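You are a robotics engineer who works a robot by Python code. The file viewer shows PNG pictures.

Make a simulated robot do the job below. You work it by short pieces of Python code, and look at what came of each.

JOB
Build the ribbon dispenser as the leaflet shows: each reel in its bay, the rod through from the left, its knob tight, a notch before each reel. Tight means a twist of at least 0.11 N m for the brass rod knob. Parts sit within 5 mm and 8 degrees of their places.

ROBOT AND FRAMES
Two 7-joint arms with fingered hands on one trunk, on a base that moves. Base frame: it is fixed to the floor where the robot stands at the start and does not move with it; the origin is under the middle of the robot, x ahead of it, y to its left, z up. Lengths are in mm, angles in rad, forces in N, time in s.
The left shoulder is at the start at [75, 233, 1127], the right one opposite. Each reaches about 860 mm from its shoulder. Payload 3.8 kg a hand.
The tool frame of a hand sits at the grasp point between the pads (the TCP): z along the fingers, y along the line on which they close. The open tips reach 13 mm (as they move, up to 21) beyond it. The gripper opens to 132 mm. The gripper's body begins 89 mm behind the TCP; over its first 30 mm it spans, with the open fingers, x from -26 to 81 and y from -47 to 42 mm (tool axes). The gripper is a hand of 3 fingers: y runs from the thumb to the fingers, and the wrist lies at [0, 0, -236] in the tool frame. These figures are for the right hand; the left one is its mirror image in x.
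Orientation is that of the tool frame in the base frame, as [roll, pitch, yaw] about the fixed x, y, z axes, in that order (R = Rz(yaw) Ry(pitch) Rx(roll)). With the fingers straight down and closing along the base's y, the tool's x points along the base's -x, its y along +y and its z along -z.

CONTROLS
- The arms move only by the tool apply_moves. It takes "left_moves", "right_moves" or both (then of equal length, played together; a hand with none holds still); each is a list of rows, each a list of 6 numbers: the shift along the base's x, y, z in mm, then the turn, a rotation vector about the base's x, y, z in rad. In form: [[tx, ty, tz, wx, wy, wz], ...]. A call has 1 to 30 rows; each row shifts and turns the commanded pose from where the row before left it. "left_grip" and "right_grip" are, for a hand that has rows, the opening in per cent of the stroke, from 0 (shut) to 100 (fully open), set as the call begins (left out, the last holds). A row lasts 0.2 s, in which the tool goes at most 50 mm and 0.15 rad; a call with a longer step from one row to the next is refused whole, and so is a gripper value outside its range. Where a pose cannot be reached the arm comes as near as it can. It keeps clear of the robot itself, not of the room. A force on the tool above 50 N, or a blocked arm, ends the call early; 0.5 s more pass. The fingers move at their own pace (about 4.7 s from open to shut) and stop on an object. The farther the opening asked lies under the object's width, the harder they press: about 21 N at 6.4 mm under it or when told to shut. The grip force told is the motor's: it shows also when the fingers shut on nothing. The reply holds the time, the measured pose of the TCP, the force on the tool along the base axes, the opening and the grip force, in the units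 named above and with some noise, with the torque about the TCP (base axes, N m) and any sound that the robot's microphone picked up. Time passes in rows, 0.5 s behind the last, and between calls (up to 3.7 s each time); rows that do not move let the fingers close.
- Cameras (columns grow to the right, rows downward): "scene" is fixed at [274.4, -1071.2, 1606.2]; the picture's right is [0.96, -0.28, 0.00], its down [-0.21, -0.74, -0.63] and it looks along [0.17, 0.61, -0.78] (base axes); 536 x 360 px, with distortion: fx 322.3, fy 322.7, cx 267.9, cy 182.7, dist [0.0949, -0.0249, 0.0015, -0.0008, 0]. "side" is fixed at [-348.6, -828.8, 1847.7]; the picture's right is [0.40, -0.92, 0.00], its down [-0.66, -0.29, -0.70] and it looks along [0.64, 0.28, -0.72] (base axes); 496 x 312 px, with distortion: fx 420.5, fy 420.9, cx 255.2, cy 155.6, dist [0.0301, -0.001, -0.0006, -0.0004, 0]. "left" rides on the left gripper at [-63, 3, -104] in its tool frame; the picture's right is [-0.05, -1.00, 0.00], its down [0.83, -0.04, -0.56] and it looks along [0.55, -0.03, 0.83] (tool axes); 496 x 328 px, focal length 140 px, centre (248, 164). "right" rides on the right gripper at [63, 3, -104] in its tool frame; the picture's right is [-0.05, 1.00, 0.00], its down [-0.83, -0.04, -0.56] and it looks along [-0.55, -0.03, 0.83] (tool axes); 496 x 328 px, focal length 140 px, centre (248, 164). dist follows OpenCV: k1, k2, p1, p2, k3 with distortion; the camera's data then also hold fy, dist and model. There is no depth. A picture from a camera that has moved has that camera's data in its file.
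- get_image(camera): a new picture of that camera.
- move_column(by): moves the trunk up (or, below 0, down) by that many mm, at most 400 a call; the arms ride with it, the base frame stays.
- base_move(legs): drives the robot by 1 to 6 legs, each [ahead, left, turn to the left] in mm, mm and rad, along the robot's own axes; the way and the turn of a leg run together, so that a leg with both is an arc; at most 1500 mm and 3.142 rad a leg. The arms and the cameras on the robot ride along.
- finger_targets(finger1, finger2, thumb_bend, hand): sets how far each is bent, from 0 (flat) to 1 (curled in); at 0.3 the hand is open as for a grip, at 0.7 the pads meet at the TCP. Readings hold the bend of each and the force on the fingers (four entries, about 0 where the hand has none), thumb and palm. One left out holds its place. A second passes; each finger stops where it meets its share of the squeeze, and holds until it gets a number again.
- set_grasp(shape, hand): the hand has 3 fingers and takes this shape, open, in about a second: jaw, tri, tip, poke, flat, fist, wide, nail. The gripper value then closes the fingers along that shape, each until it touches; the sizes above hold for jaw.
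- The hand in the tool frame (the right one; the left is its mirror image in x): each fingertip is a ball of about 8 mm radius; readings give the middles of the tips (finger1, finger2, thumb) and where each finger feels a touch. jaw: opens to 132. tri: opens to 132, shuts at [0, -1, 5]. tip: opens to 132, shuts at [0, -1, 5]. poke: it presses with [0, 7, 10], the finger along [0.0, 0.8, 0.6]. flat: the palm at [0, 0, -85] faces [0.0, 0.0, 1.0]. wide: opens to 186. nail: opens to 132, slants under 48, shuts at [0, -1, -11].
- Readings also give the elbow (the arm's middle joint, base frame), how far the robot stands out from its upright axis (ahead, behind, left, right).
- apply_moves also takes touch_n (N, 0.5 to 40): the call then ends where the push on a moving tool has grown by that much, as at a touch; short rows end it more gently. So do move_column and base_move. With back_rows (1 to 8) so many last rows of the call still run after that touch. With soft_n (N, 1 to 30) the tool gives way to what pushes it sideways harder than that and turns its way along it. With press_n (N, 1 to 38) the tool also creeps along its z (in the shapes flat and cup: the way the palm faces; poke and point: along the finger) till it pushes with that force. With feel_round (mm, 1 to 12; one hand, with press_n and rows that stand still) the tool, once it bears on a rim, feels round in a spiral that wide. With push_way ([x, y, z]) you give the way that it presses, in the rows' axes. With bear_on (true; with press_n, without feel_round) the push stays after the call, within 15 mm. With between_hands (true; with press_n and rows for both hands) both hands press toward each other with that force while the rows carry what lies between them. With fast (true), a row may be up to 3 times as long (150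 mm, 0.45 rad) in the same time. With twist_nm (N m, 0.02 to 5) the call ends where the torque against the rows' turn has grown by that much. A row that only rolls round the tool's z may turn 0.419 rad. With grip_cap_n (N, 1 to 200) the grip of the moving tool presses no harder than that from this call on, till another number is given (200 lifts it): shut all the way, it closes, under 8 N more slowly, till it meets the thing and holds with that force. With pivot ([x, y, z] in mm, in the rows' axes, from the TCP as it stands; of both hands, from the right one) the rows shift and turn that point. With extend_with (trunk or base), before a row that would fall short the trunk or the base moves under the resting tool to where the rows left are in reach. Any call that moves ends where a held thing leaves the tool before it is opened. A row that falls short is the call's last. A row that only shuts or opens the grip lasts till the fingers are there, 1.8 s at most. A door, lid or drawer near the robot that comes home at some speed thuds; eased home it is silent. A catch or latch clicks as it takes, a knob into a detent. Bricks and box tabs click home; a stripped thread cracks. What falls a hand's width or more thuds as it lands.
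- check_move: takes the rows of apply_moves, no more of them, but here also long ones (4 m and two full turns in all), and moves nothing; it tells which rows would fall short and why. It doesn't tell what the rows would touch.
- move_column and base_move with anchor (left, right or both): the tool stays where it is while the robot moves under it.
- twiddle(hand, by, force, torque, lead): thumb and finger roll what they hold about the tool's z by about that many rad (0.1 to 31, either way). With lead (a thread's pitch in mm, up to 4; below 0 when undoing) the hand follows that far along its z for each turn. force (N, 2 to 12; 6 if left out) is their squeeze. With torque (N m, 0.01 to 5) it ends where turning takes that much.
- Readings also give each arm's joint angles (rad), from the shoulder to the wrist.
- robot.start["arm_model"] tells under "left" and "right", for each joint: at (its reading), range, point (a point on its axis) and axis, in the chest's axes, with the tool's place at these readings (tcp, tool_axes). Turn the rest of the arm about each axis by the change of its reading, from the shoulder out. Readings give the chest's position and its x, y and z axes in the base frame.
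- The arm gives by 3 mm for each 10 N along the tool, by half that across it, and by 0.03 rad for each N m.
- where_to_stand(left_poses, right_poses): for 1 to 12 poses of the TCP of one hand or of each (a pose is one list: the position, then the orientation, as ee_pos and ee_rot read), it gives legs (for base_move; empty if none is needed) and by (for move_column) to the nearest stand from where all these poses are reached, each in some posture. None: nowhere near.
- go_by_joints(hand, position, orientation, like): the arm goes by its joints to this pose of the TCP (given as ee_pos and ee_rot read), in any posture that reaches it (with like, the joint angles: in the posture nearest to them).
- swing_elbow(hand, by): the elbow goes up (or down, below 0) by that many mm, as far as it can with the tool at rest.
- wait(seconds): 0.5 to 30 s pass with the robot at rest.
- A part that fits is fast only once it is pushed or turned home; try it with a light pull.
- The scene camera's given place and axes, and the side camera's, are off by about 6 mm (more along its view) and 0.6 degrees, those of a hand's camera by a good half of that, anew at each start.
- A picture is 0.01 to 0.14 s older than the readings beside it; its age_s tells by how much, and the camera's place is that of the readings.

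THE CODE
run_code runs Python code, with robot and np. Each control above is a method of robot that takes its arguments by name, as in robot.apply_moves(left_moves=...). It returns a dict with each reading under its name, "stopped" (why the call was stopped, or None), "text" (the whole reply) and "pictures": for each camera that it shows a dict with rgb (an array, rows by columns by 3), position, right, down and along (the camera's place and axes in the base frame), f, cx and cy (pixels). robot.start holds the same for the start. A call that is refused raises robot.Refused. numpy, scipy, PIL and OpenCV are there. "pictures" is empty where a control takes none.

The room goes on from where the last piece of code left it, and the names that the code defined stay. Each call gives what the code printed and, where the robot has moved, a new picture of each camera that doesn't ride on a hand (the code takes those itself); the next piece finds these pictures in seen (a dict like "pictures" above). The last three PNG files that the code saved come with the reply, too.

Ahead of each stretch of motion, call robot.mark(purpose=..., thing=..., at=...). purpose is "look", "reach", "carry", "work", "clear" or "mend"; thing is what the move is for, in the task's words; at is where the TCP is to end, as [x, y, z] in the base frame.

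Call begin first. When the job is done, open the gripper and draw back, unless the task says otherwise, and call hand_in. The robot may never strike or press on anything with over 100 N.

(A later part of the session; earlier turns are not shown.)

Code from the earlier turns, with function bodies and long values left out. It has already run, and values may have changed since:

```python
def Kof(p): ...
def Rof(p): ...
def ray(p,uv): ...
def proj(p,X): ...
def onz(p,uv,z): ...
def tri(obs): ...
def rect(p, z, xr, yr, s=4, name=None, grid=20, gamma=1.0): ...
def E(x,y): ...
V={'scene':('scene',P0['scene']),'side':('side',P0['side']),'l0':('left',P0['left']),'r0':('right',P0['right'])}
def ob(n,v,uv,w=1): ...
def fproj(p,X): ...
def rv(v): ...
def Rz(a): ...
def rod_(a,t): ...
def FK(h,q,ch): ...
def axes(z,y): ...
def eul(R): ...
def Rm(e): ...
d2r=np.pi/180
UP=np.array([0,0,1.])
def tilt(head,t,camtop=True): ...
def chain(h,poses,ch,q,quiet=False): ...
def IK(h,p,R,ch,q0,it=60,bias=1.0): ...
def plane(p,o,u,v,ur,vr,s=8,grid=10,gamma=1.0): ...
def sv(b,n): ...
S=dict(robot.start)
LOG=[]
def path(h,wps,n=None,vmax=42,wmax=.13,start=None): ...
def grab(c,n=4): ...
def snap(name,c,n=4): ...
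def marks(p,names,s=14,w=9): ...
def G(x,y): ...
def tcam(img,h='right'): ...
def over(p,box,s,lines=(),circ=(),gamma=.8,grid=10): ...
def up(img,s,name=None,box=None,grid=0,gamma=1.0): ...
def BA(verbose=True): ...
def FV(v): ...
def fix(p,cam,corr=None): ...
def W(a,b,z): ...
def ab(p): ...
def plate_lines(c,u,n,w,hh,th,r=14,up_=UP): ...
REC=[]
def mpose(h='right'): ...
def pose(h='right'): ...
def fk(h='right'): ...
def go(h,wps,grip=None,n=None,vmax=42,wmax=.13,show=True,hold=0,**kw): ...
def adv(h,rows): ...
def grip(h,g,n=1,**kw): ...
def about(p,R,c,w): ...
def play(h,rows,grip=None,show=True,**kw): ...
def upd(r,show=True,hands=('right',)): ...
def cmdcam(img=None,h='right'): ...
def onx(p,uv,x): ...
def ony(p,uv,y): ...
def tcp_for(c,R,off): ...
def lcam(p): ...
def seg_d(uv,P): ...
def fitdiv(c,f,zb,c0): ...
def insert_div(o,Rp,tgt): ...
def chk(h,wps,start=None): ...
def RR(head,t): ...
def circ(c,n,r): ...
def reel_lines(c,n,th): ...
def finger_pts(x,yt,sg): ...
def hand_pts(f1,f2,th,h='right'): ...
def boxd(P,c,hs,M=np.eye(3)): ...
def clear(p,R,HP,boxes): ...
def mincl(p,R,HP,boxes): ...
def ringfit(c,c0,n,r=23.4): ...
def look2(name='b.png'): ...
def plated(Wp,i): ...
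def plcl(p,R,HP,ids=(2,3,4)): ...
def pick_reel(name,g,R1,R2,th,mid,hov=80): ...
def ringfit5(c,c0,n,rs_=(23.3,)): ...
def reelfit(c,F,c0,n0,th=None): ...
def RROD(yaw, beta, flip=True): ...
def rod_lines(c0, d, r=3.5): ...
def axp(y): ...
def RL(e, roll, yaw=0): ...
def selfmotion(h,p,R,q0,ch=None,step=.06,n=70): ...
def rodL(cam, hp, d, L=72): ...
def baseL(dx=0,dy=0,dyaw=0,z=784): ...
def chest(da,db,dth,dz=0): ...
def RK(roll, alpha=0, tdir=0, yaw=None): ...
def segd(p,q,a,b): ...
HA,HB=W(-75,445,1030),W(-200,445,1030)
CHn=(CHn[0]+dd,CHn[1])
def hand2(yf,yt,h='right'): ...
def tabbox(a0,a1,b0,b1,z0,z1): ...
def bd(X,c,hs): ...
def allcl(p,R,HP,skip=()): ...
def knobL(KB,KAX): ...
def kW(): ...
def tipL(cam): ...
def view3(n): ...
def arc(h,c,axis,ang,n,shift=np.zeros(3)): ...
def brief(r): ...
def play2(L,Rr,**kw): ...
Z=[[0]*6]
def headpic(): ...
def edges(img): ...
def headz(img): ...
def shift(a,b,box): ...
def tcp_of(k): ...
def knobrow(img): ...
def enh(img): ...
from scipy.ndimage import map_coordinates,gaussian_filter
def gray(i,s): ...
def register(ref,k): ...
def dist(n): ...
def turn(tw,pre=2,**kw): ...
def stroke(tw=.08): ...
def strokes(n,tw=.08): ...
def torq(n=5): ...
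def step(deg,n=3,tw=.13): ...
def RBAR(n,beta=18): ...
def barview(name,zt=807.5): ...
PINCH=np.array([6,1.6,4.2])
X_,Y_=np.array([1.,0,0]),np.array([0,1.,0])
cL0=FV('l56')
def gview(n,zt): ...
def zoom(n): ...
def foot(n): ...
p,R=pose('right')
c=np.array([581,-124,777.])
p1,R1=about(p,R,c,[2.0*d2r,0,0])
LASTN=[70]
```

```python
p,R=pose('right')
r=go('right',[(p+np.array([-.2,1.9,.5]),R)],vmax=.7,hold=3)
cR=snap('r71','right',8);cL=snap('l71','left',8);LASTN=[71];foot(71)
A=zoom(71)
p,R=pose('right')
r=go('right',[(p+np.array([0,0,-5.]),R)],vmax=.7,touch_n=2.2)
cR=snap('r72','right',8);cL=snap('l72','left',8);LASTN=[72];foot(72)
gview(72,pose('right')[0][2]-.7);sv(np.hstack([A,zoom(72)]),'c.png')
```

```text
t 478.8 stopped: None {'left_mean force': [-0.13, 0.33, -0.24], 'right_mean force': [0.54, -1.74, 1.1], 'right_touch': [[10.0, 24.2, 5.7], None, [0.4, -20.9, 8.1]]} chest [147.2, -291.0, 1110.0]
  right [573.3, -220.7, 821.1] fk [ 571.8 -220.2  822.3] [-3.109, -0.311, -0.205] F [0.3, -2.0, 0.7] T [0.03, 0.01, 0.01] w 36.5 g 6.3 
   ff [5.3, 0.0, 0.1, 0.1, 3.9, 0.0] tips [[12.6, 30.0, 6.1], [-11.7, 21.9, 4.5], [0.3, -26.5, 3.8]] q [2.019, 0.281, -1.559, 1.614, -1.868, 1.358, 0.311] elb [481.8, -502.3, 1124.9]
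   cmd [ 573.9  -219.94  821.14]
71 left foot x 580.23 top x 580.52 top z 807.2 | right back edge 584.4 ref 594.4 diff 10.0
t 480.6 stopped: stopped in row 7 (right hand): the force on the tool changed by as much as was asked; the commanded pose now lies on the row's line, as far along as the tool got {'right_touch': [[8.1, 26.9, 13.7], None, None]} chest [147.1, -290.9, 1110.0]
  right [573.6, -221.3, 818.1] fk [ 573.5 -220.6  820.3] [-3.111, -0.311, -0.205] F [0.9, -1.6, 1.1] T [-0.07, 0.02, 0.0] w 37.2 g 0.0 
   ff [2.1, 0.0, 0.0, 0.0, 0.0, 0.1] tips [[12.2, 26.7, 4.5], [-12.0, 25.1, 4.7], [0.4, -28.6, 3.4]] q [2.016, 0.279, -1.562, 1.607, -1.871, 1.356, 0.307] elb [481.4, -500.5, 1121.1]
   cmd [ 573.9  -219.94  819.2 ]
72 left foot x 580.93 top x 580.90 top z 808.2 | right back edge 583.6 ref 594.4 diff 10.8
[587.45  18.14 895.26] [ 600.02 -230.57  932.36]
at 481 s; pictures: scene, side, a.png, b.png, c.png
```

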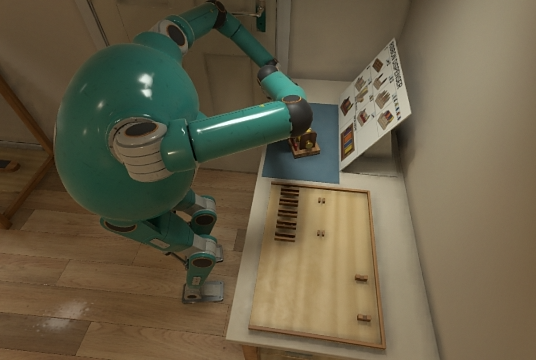

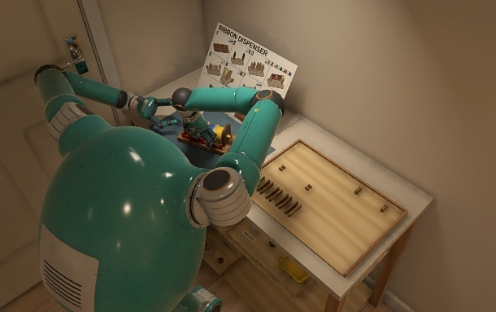

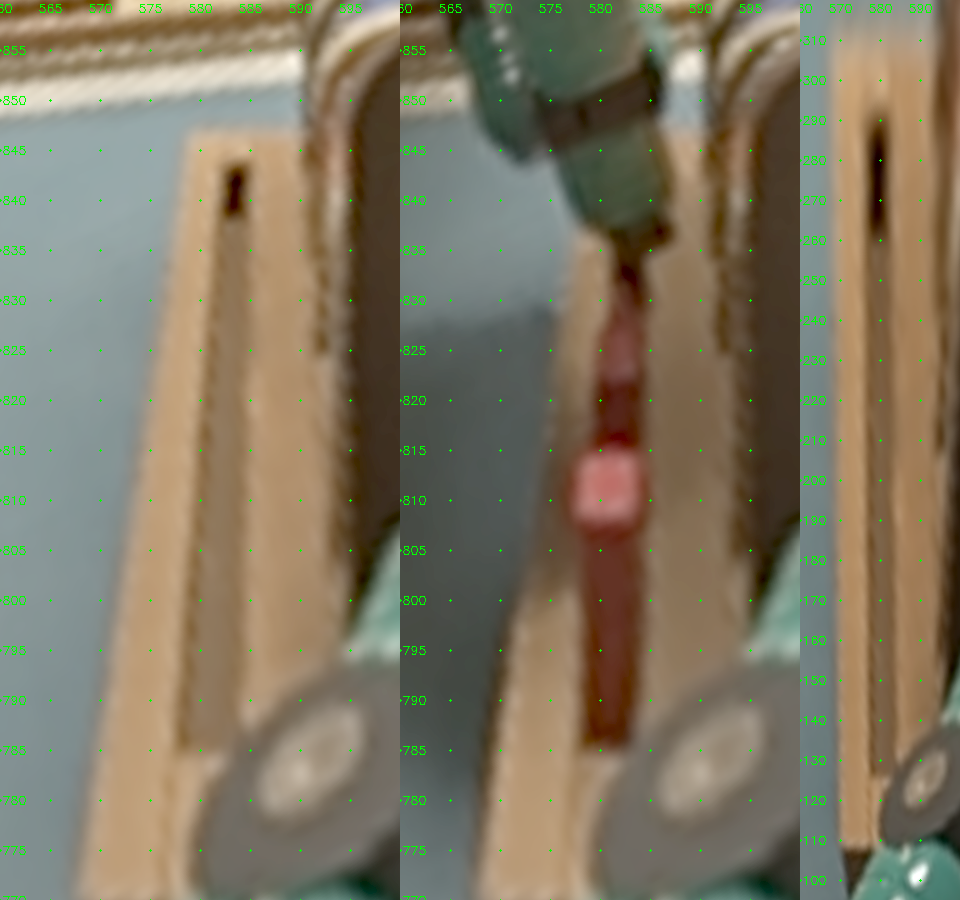

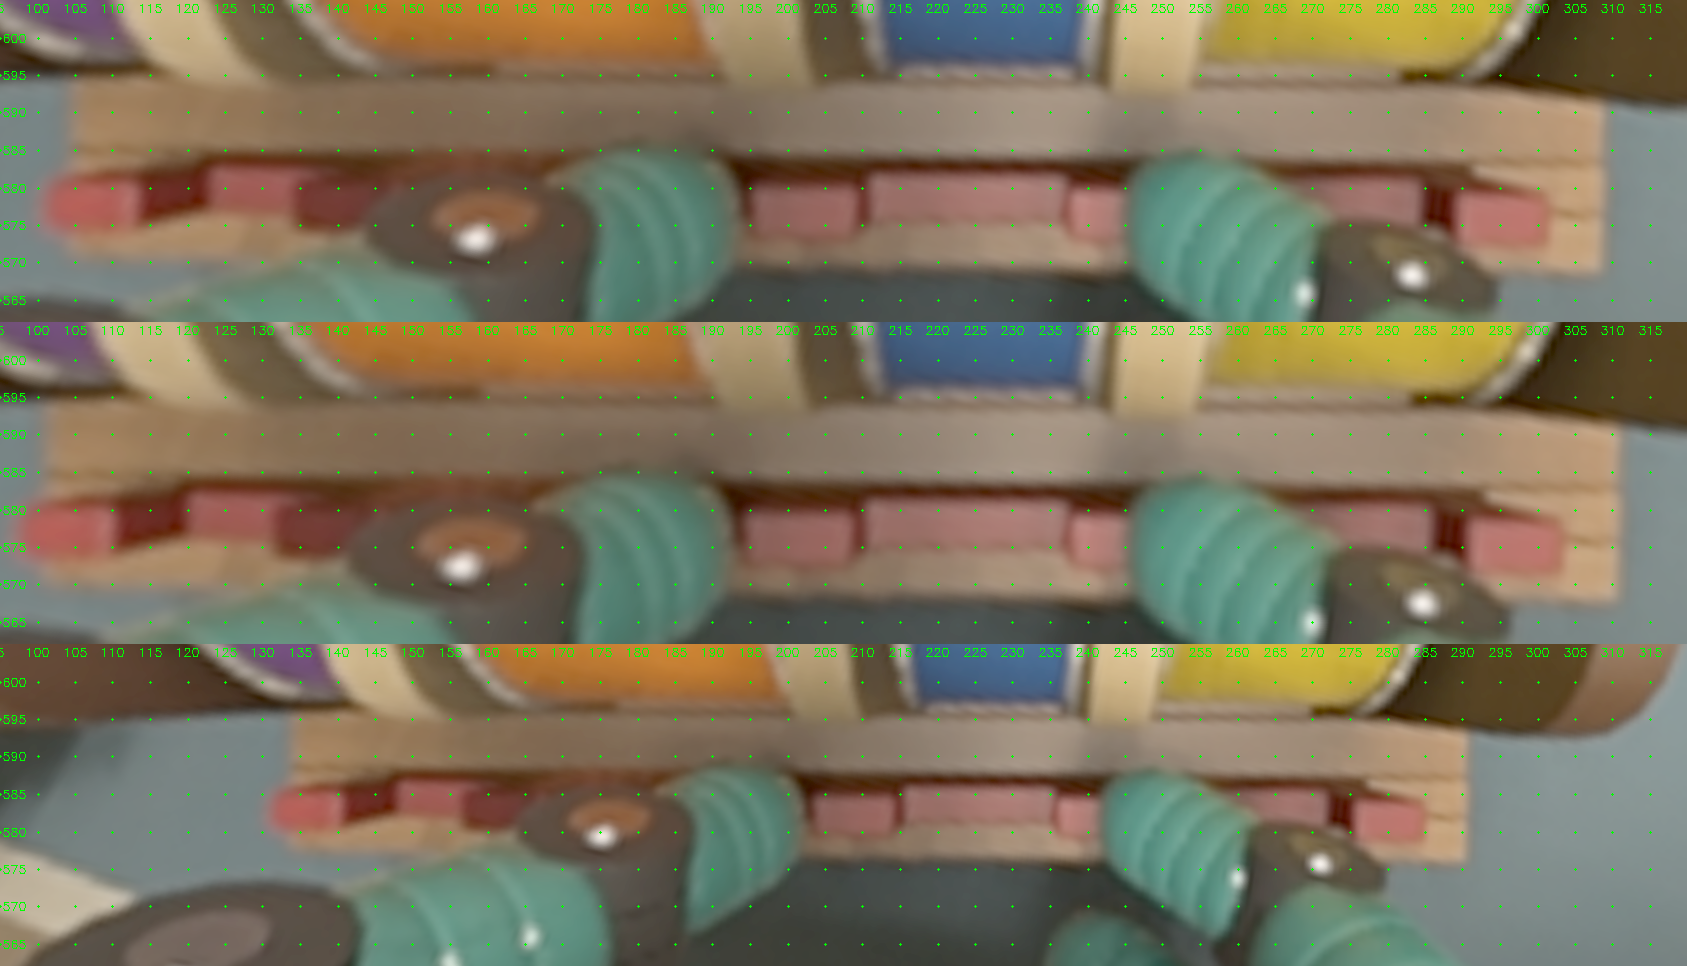

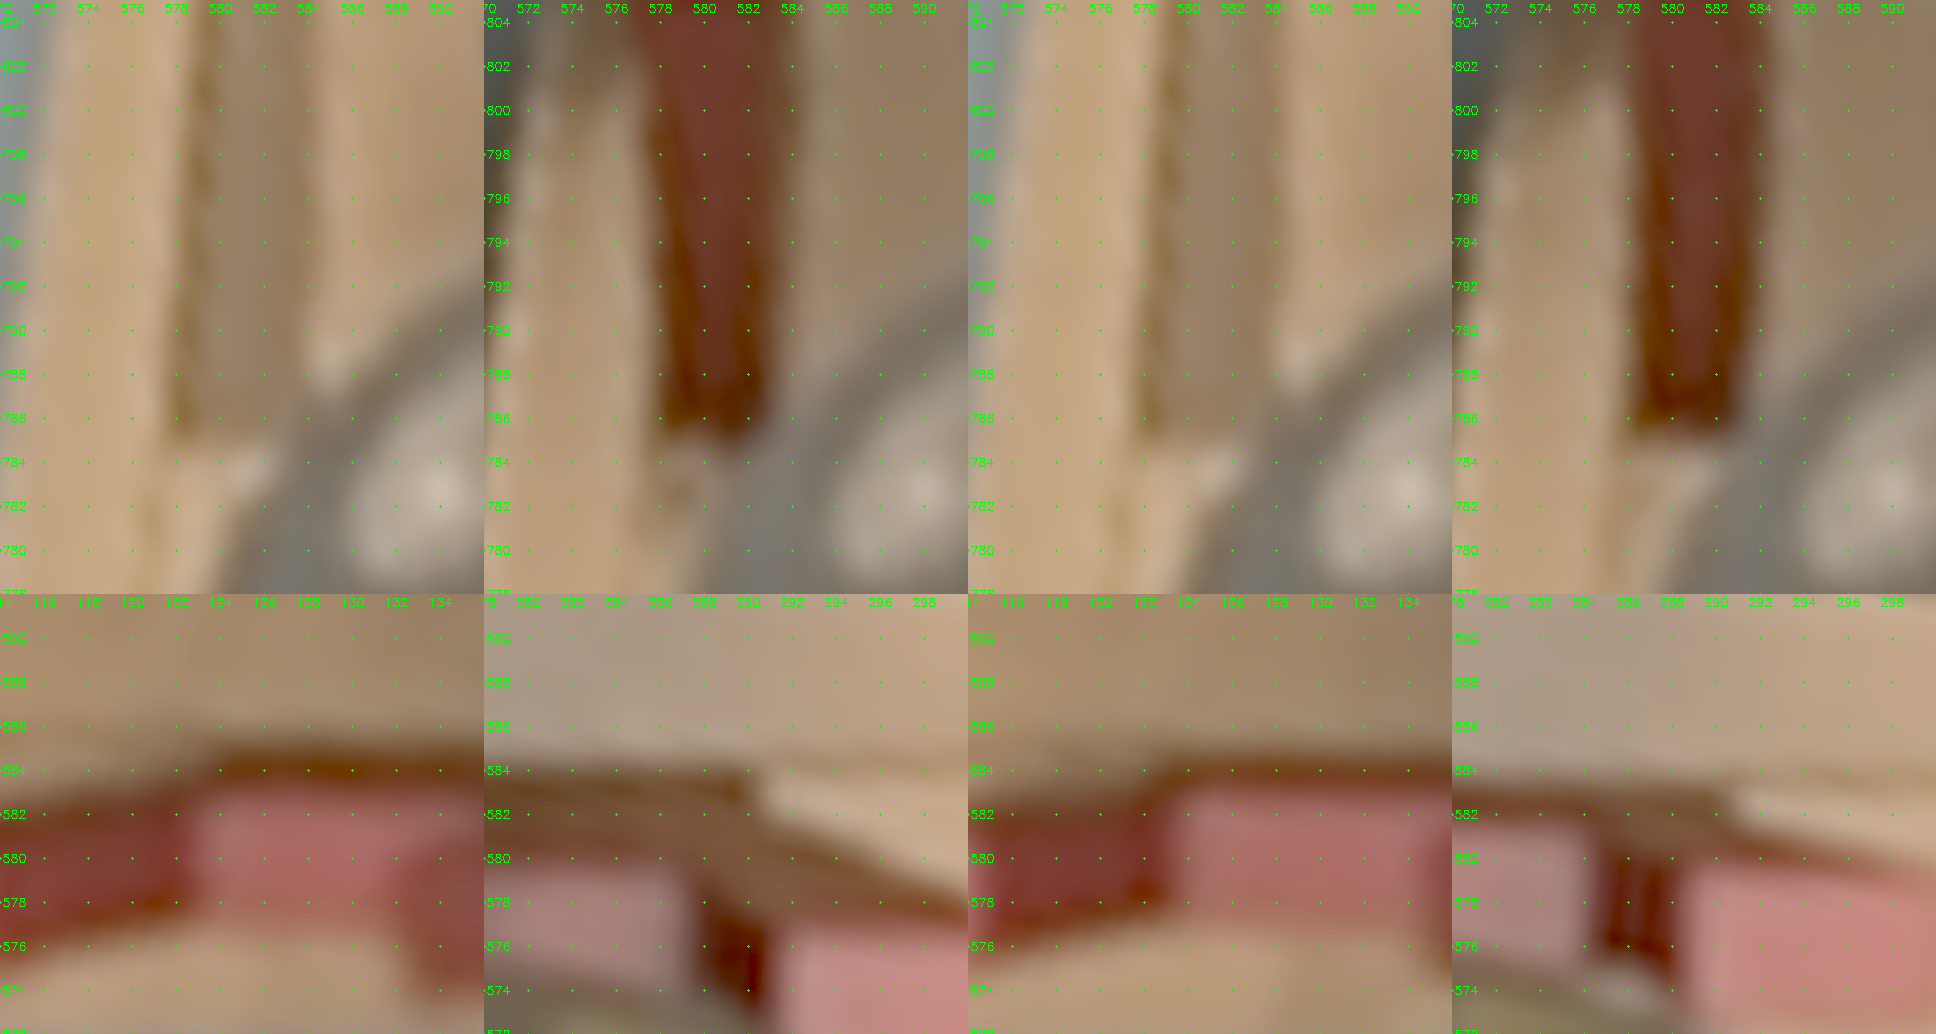

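```python
p,R=pose('right')
robot.mark(purpose='work',thing='red notched bar (press it home)',at=(p+[0,4,-1]).round().tolist())
r=go('right',[(p+np.array([.3,.5,1.8]),R),(p+np.array([.8,4.2,1.2]),R)],vmax=2)
r=play('right',Z*7,press_n=11,push_way=[0,0,-1])
cR=snap('r73','right',8);cL=snap('l73','left',8);LASTN=[73];foot(73)
gview(73,808)
```

```text
t 482.1 stopped: None {'right_touch': [[6.6, 29.5, 13.7], None, None]} chest [147.1, -291.3, 1110.0]
  right [575.3, -220.3, 819.1] fk [ 574.2 -218.   821.1] [-3.115, -0.313, -0.206] F [0.5, -4.8, 1.6] T [-0.1, -0.01, -0.04] w 36.6 g 0.1 
   ff [5.5, 0.1, 0.0, 0.0, 0.0, 0.1] tips [[11.7, 29.2, 6.3], [-12.0, 25.1, 4.7], [-0.6, -27.0, 3.6]] q [2.019, 0.269, -1.56, 1.593, -1.866, 1.36, 0.304] elb [479.2, -497.2, 1123.7]
   cmd [ 574.7  -215.74  820.4 ]
t 484.0 stopped: None {'left_mean force': [-0.08, -0.09, 0.02], 'right_mean force': [-0.98, -6.34, 9.99], 'right_touch': [[8.3, 24.7, 13.8], None, None]} chest [146.1, -291.6, 1111.0]
  right [574.8, -219.0, 816.3] fk [ 574.3 -219.1  818.8] [-3.123, -0.321, -0.205] F [-1.1, -7.2, 11.4] T [-0.4, -0.09, -0.08] w 36.0 g 0.0 
   ff [16.0, 0.1, 0.1, 0.1, 0.1, 0.0] tips [[12.2, 25.7, 5.0], [-12.0, 25.1, 4.7], [-0.6, -27.0, 3.6]] q [2.018, 0.262, -1.567, 1.59, -1.873, 1.367, 0.309] elb [480.3, -497.3, 1122.3]
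   cmd [ 574.7  -215.74  817.53]
73 left foot x 582.36 top x 582.39 top z 805.9 | right back edge 583.0 ref 594.0 diff 11.0
[587.45  18.14 895.26] [ 599.94 -224.97  931.02]
at 484 s; pictures: scene, side, a.png, b.png
```

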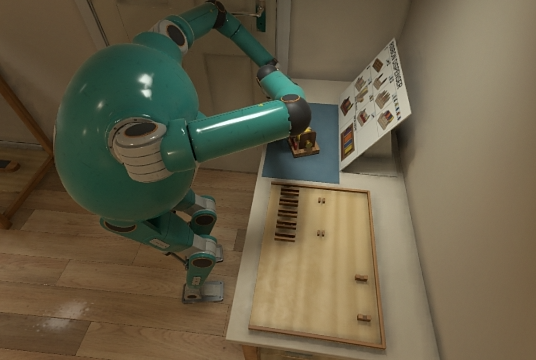

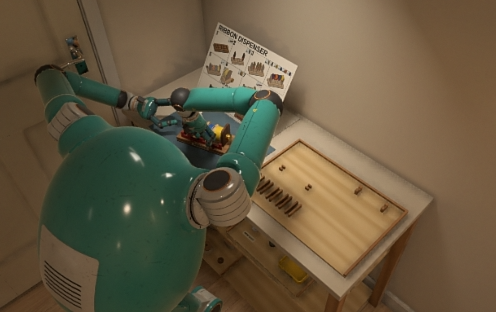

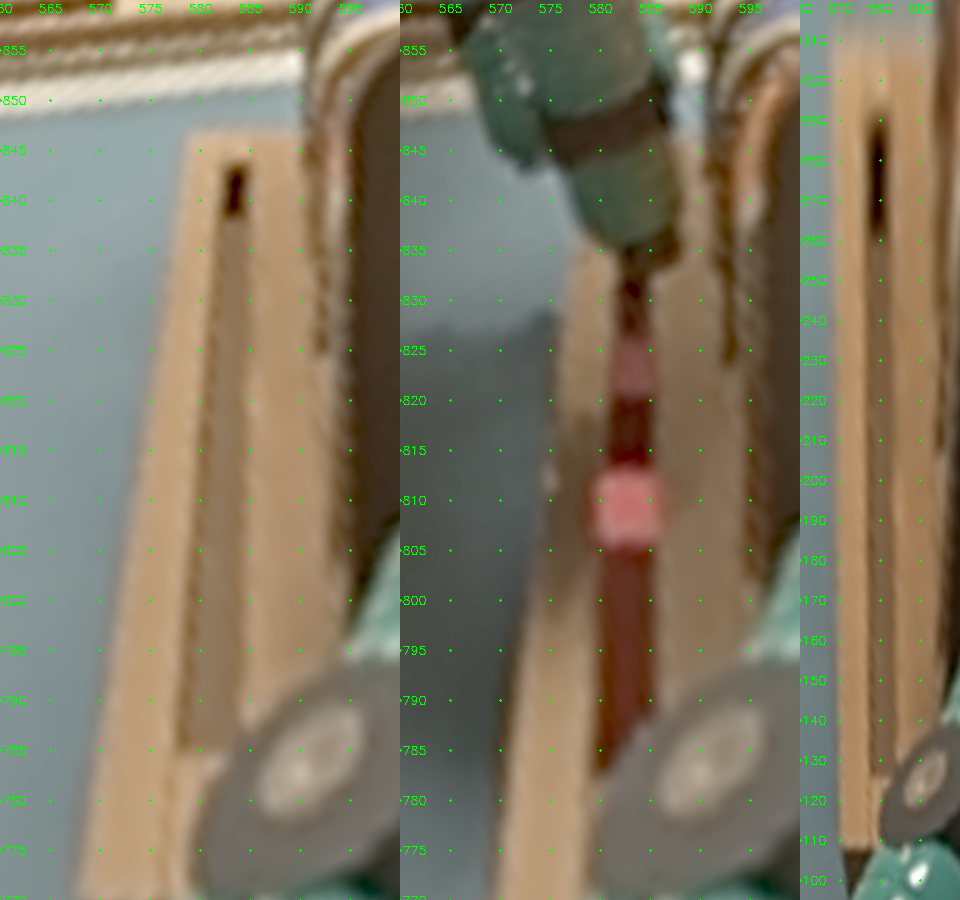

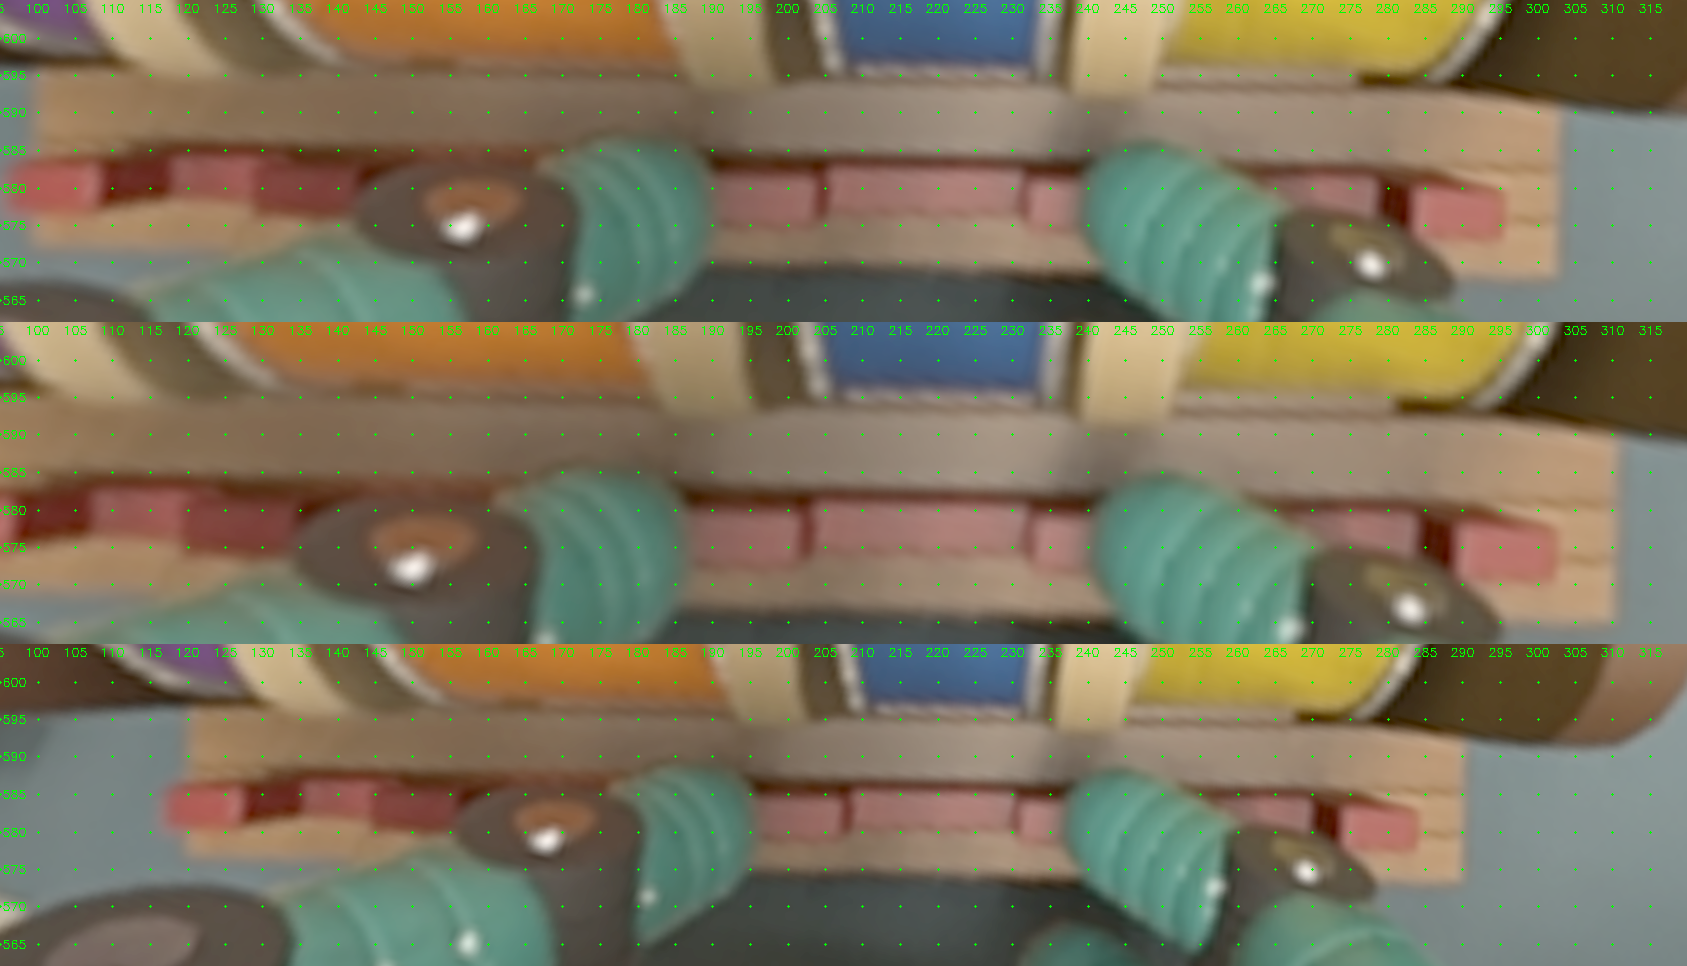

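```python
p,R=pose('right');pl,Rl=pose('left')
Rend=rv([0,-12*d2r,0])@R
wR=[(p+np.array([-1,-3,8]),R),(p+np.array([-18,-10,50]),R),(np.array([500,-290,945.]),Rend)]
Rle=rv([38*d2r,0,0])@Rl;print(Rle[:,2])
wL=[(pl+np.array([0,8,18]),Rl),(np.array([622,-30,940.]),Rle)]
n=14;rowsR=path('right',wR,n=n,vmax=14);rowsL=path('left',wL,n=n,vmax=14)
q=np.array(S['left_joint angles']);H_=hand2(74,74,'left');H_[51:55,3]=[30,31,32,35];pp,RR_=pl,Rl;hd=[];mb=[]
for i,w in enumerate(rowsL):
    pp=pp+np.array(w[:3]);RR_=rv(w[3:])@RR_;q,e,er,ps=IK('left',pp,RR_,CHn,q,8)
    y_=min(74,22+2.8*(i+1));H_=hand2(y_,y_,'left')
    hd.append(round(segd(ps[3],ps[5],HA,HB)));mb.append(round(ab(ps[5])[1]))
    c_=allcl(pp,RR_,H_)
    if c_: print(i,c_)
print(hd,mb,len(rowsL),len(rowsR))
if min(hd)>85 and max(mb)<420 and len(rowsL)==len(rowsR) and robot.check_move(left_moves=rowsL,right_moves=rowsR)['text'].startswith('every'):
    robot.mark(purpose='clear',thing='ribbon dispenser',at=[500,-290,945])
    r=play2(rowsL,rowsR,left_grip=100,right_grip=100)
cR=snap('r80','right',8);cL=snap('l80','left',8);cD=snap('s80','side',8);cS=snap('c80','scene',8)
sv(np.vstack([up(cL['rgb'],2.5,gamma=.8),up(cR['rgb'],2.5,gamma=.8)]),'a.png')
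```

```text
[ 0.06 -0.75 -0.66]
[96, 94, 90, 84, 79, 74, 70, 67, 67, 73, 82, 96, 108, 113] [377, 380, 383, 386, 387, 388, 388, 386, 384, 382, 378, 374, 370, 368] 14 14
at 484 s; pictures: a.png
```

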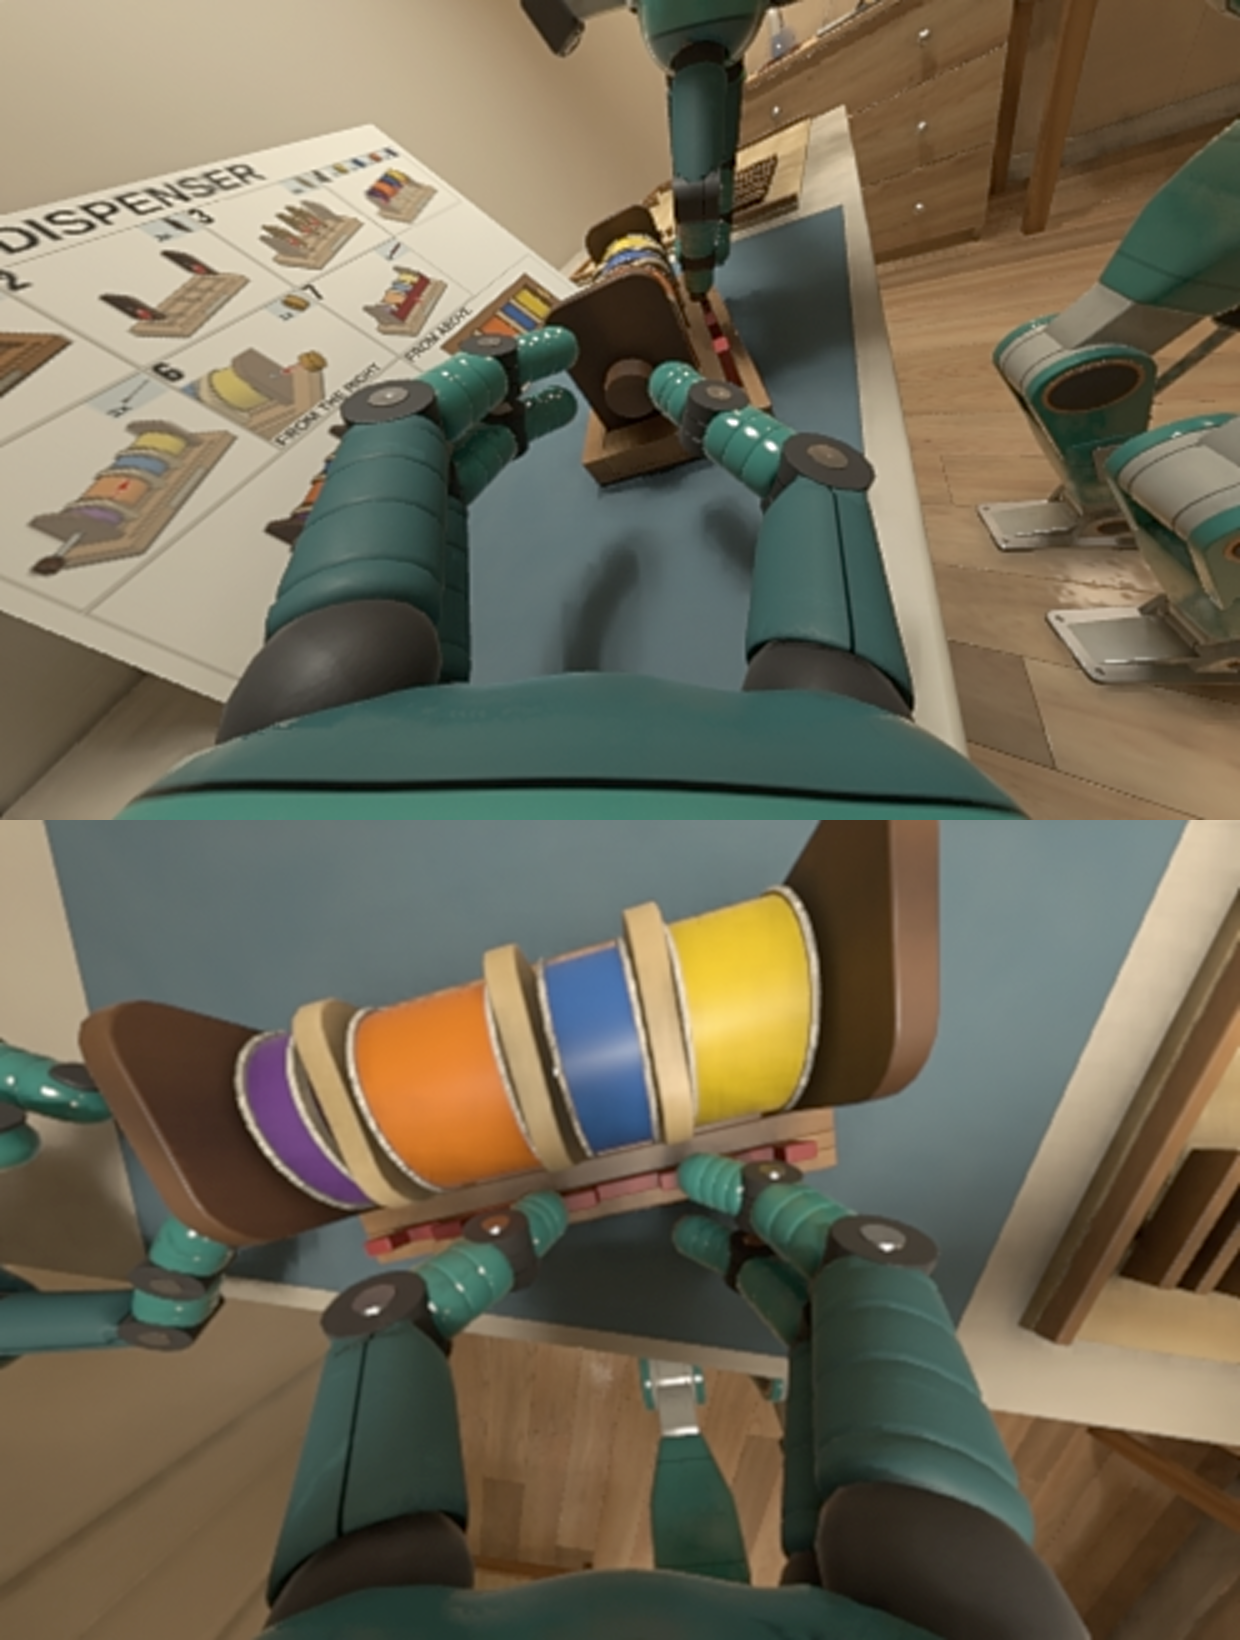

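```python
Rle=rv([42*d2r,0,0])@Rl
wL=[(pl+np.array([6,3,18]),rv([4*d2r,0,0])@Rl),(np.array([660,-85,900.]),rv([28*d2r,0,0])@Rl),(np.array([690,-60,965.]),Rle)]
n=15;rowsR=path('right',wR,n=n,vmax=14);rowsL=path('left',wL,n=n,vmax=14)
q=np.array(S['left_joint angles']);pp,RR_=pl,Rl;pr_,Rr_=p,R;hd=[];mb=[];dd_=[];cl=[]
for i,(w,w2) in enumerate(zip(rowsL,rowsR)):
    pp=pp+np.array(w[:3]);RR_=rv(w[3:])@RR_;q,e,er,ps=IK('left',pp,RR_,CHn,q,8);pr_=pr_+np.array(w2[:3]);Rr_=rv(w2[3:])@Rr_
    y_=min(74,22+2.8*(i+1));H_=hand2(y_,y_,'left');H2=hand2(min(74,y_+6),min(74,y_+6))
    hd.append(round(segd(ps[3],ps[5],HA,HB)));mb.append(round(ab(ps[5])[1]))
    A_=pp+H_[:,:3]@RR_.T;B_=pr_+H2[:,:3]@Rr_.T;dd_.append(round((np.linalg.norm(A_[:,None]-B_[None],axis=2)-H_[:,3][:,None]-H2[:,3][None]).min()))
    cl.append(min([12]+list(allcl(pp-[0,5,0],RR_,H_).values())))
print(hd,mb,dd_,cl)
if min(hd)>85 and max(mb)<420 and min(dd_)>25 and min(cl)>9 and len(rowsL)==len(rowsR) and robot.check_move(left_moves=rowsL,right_moves=rowsR)['text'].startswith('every'):
    robot.mark(purpose='clear',thing='ribbon dispenser',at=[500,-290,945])
    r=play2(rowsL,rowsR,left_grip=100,right_grip=100)
cR=snap('r80','right',8);cL=snap('l80','left',8);cD=snap('s80','side',8);cS=snap('c80','scene',8)
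sv(np.vstack([up(cL['rgb'],2.5,gamma=.8),up(cR['rgb'],2.5,gamma=.8)]),'a.png')
```

```text
[95, 92, 87, 84, 83, 85, 94, 104, 112, 121, 129, 139, 148, 155, 158] [377, 379, 379, 376, 372, 366, 359, 354, 353, 352, 352, 353, 354, 356, 356] [76, 80, 84, 87, 90, 96, 103, 112, 123, 135, 149, 165, 182, 195, 198] [12, 12, 12, 12, 12, 12, 12, 12, 12, 12, 12, 12, 12, 12, 12]
at 484 s; pictures: a.png
```

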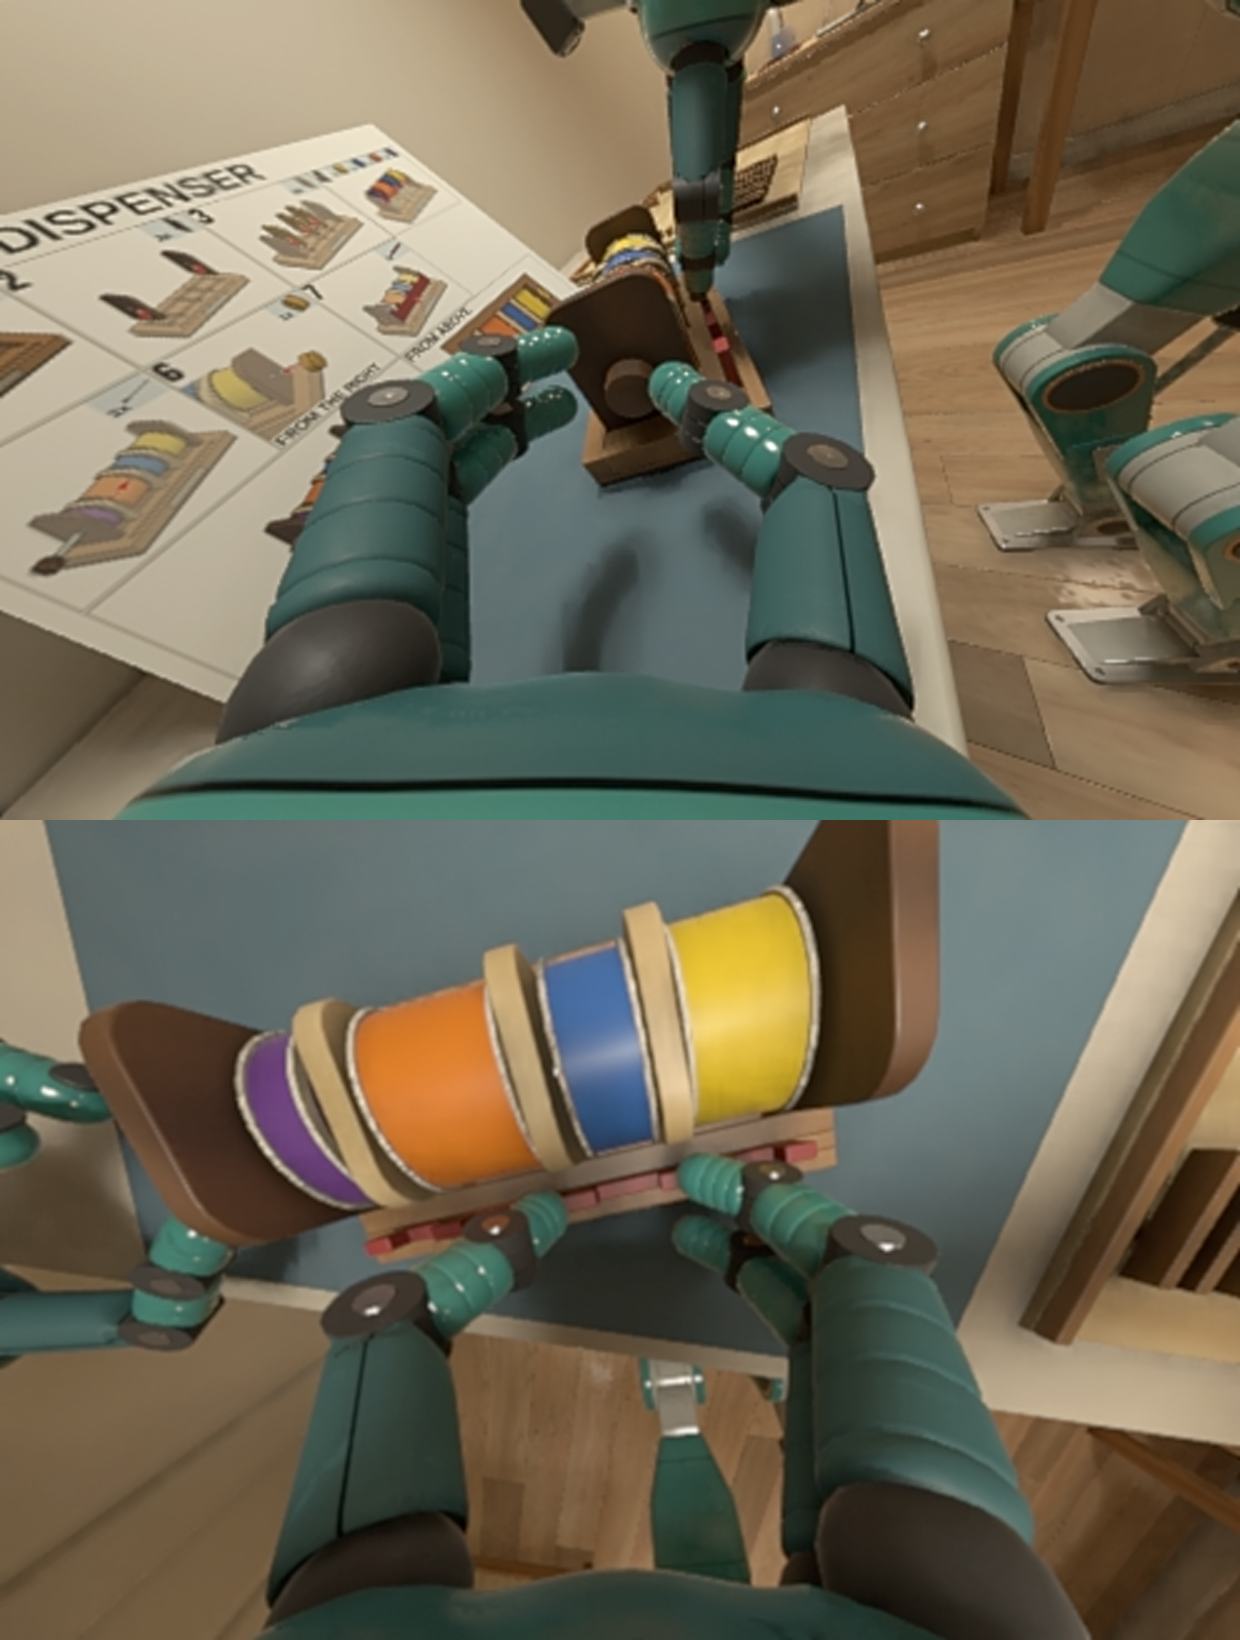

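```python
t=robot.check_move(left_moves=rowsL,right_moves=rowsR)['text'];print(t[:200])
if t.startswith('every'):
    robot.mark(purpose='clear',thing='ribbon dispenser',at=[500,-290,945])
    r=play2(rowsL,rowsR,left_grip=100,right_grip=100)
cR=snap('r80','right',8);cL=snap('l80','left',8);cD=snap('s80','side',8);cS=snap('c80','scene',8)
sv(np.vstack([up(cL['rgb'],2.5,gamma=.8),up(cR['rgb'],2.5,gamma=.8)]),'a.png')
```

```text
every row is in reach
left fingertips at the last pose, as now bent (base frame): [[702.0, -77.0, 978.0], [714.0, -62.0, 963.0], [671.0, -55.0, 955.0]]
right fingertips at the last pose, as now bent (
t 487.6 None []
   l y -59.6/-59.3 F [-0.6, -0.1, -0.4] T [0.0, 0.0, -0.01] w 131.9 ff [0.  0.  0.1]
   r y -290.7/-290.4 F [0.0, 0.0, -1.0] T [-0.03, -0.03, 0.02] w 131.4 ff [0.1 0.  0. ]
at 488 s; pictures: scene, side, a.png
```

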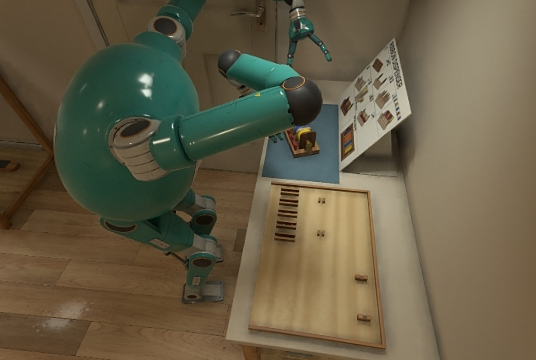

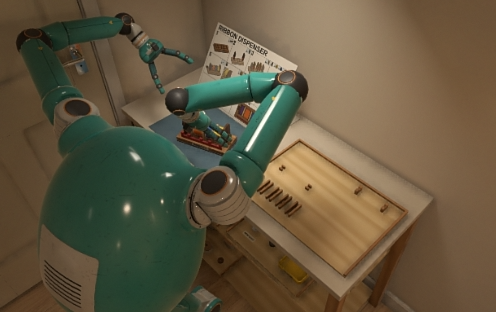

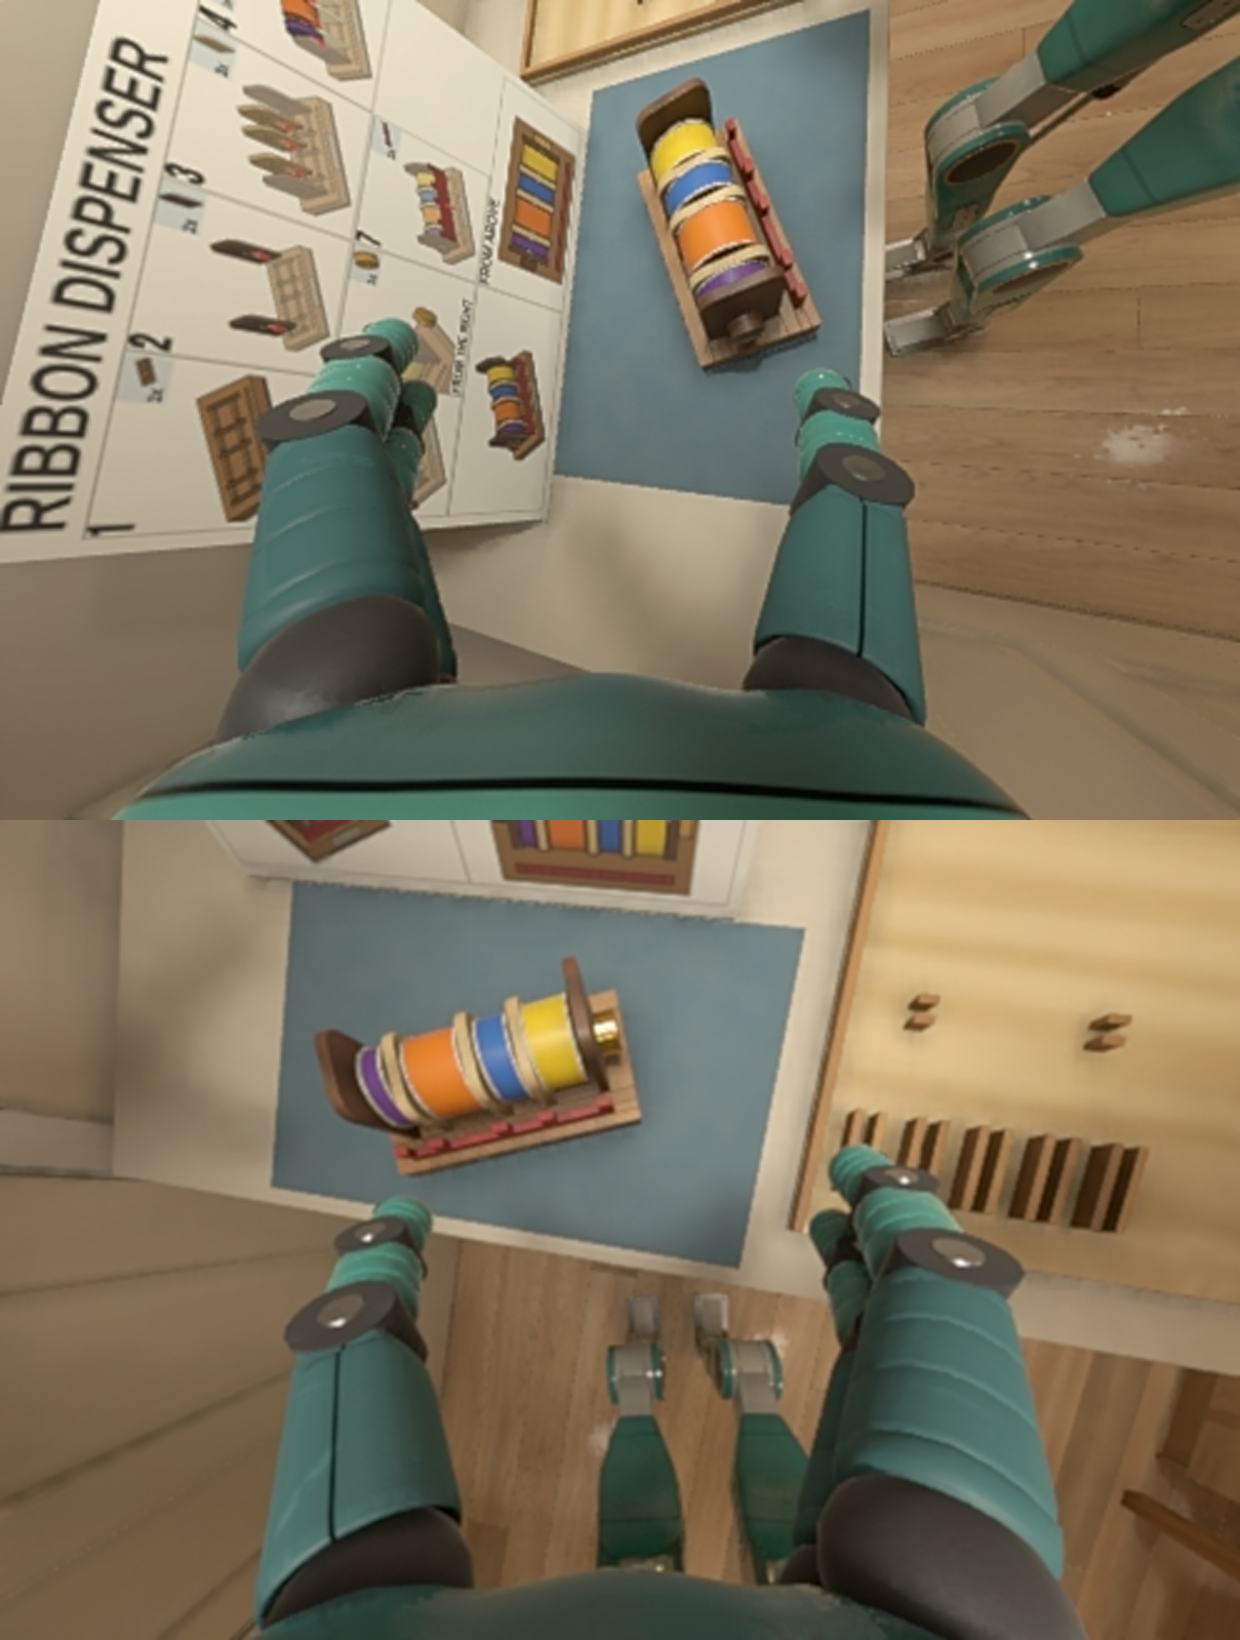

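```python
cR=FV('r80');cL=FV('l80')
cn=[onz(cR,np.array(u),784) for u in((399/2.5,(1172-820)/2.5),(641/2.5,(1119-820)/2.5),(613/2.5,(990-820)/2.5))];print(np.round(cn,1))
def model(c0,yaw):
    Q=Rz(yaw);P=lambda x,y,z:np.array([c0[0],c0[1],0])+Q@np.array([x,y,0])+UP*z;ex,ey=Q[:,0],Q[:,1]
    L=[np.array([P(x,y,784) for x,y in((-48,101.5),(48,101.5),(48,-101.5),(-48,-101.5),(-48,101.5))])]
    ys=[78.7,49.7,-.8,-35.9,-78.5]
    for y,hh in zip(ys,(72,52,52,52,72)): L+=plate_lines(P(6.2,y,784),ex,ey,57.4,hh,8)
    te=[(82.7,72.7),(55.2,44.2),(4.7,-6.3),(-30.4,-41.4),(-72.7,-82.7)]
    for a,b in te: L.append(np.array([P(-36.8+s,y,807.5) for s,y in((-2.8,a),(2.8,a),(2.8,b),(-2.8,b),(-2.8,a))]))
    L+=[circ(P(6.2,y,813),ey,r_) for y,r_ in((83.2,11.3),(98,11.3),(-83,12.4),(-97.3,12.4))]
    return L
c0=(cn[0]+cn[2])/2;yaw=np.arctan2(-(cn[0]-cn[1])[0],(cn[0]-cn[1])[1]);print(c0,yaw)
M=model(c0,yaw)
sv(np.vstack([over(cR,(118,48,268,150),9,M,gamma=.65,grid=0),up(cR['rgb'],9,None,(118,48,268,150),gamma=.65)]),'a.png')
sv(np.hstack([over(cL,(245,25,335,155),9,M,gamma=.65,grid=0),up(cL['rgb'],9,None,(245,25,335,155),gamma=.65)]),'b.png')
print([ (x['time'],k,v) for x in REC for k,v in x.items() if 'sound' in k.lower() or 'heard' in k.lower()][-10:],[l for t in LOG for l in t.split('\n') if any(w in l.lower() for w in('thud','crack','click','sound'))])
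```

```text
[[ 574.4 -106.5  784. ]
 [ 566.4 -307.6  784. ]
 [ 663.1 -308.5  784. ]]
[ 618.76 -207.47  784.  ] -0.03984845921843978
[] []
at 488 s; pictures: a.png, b.png
```

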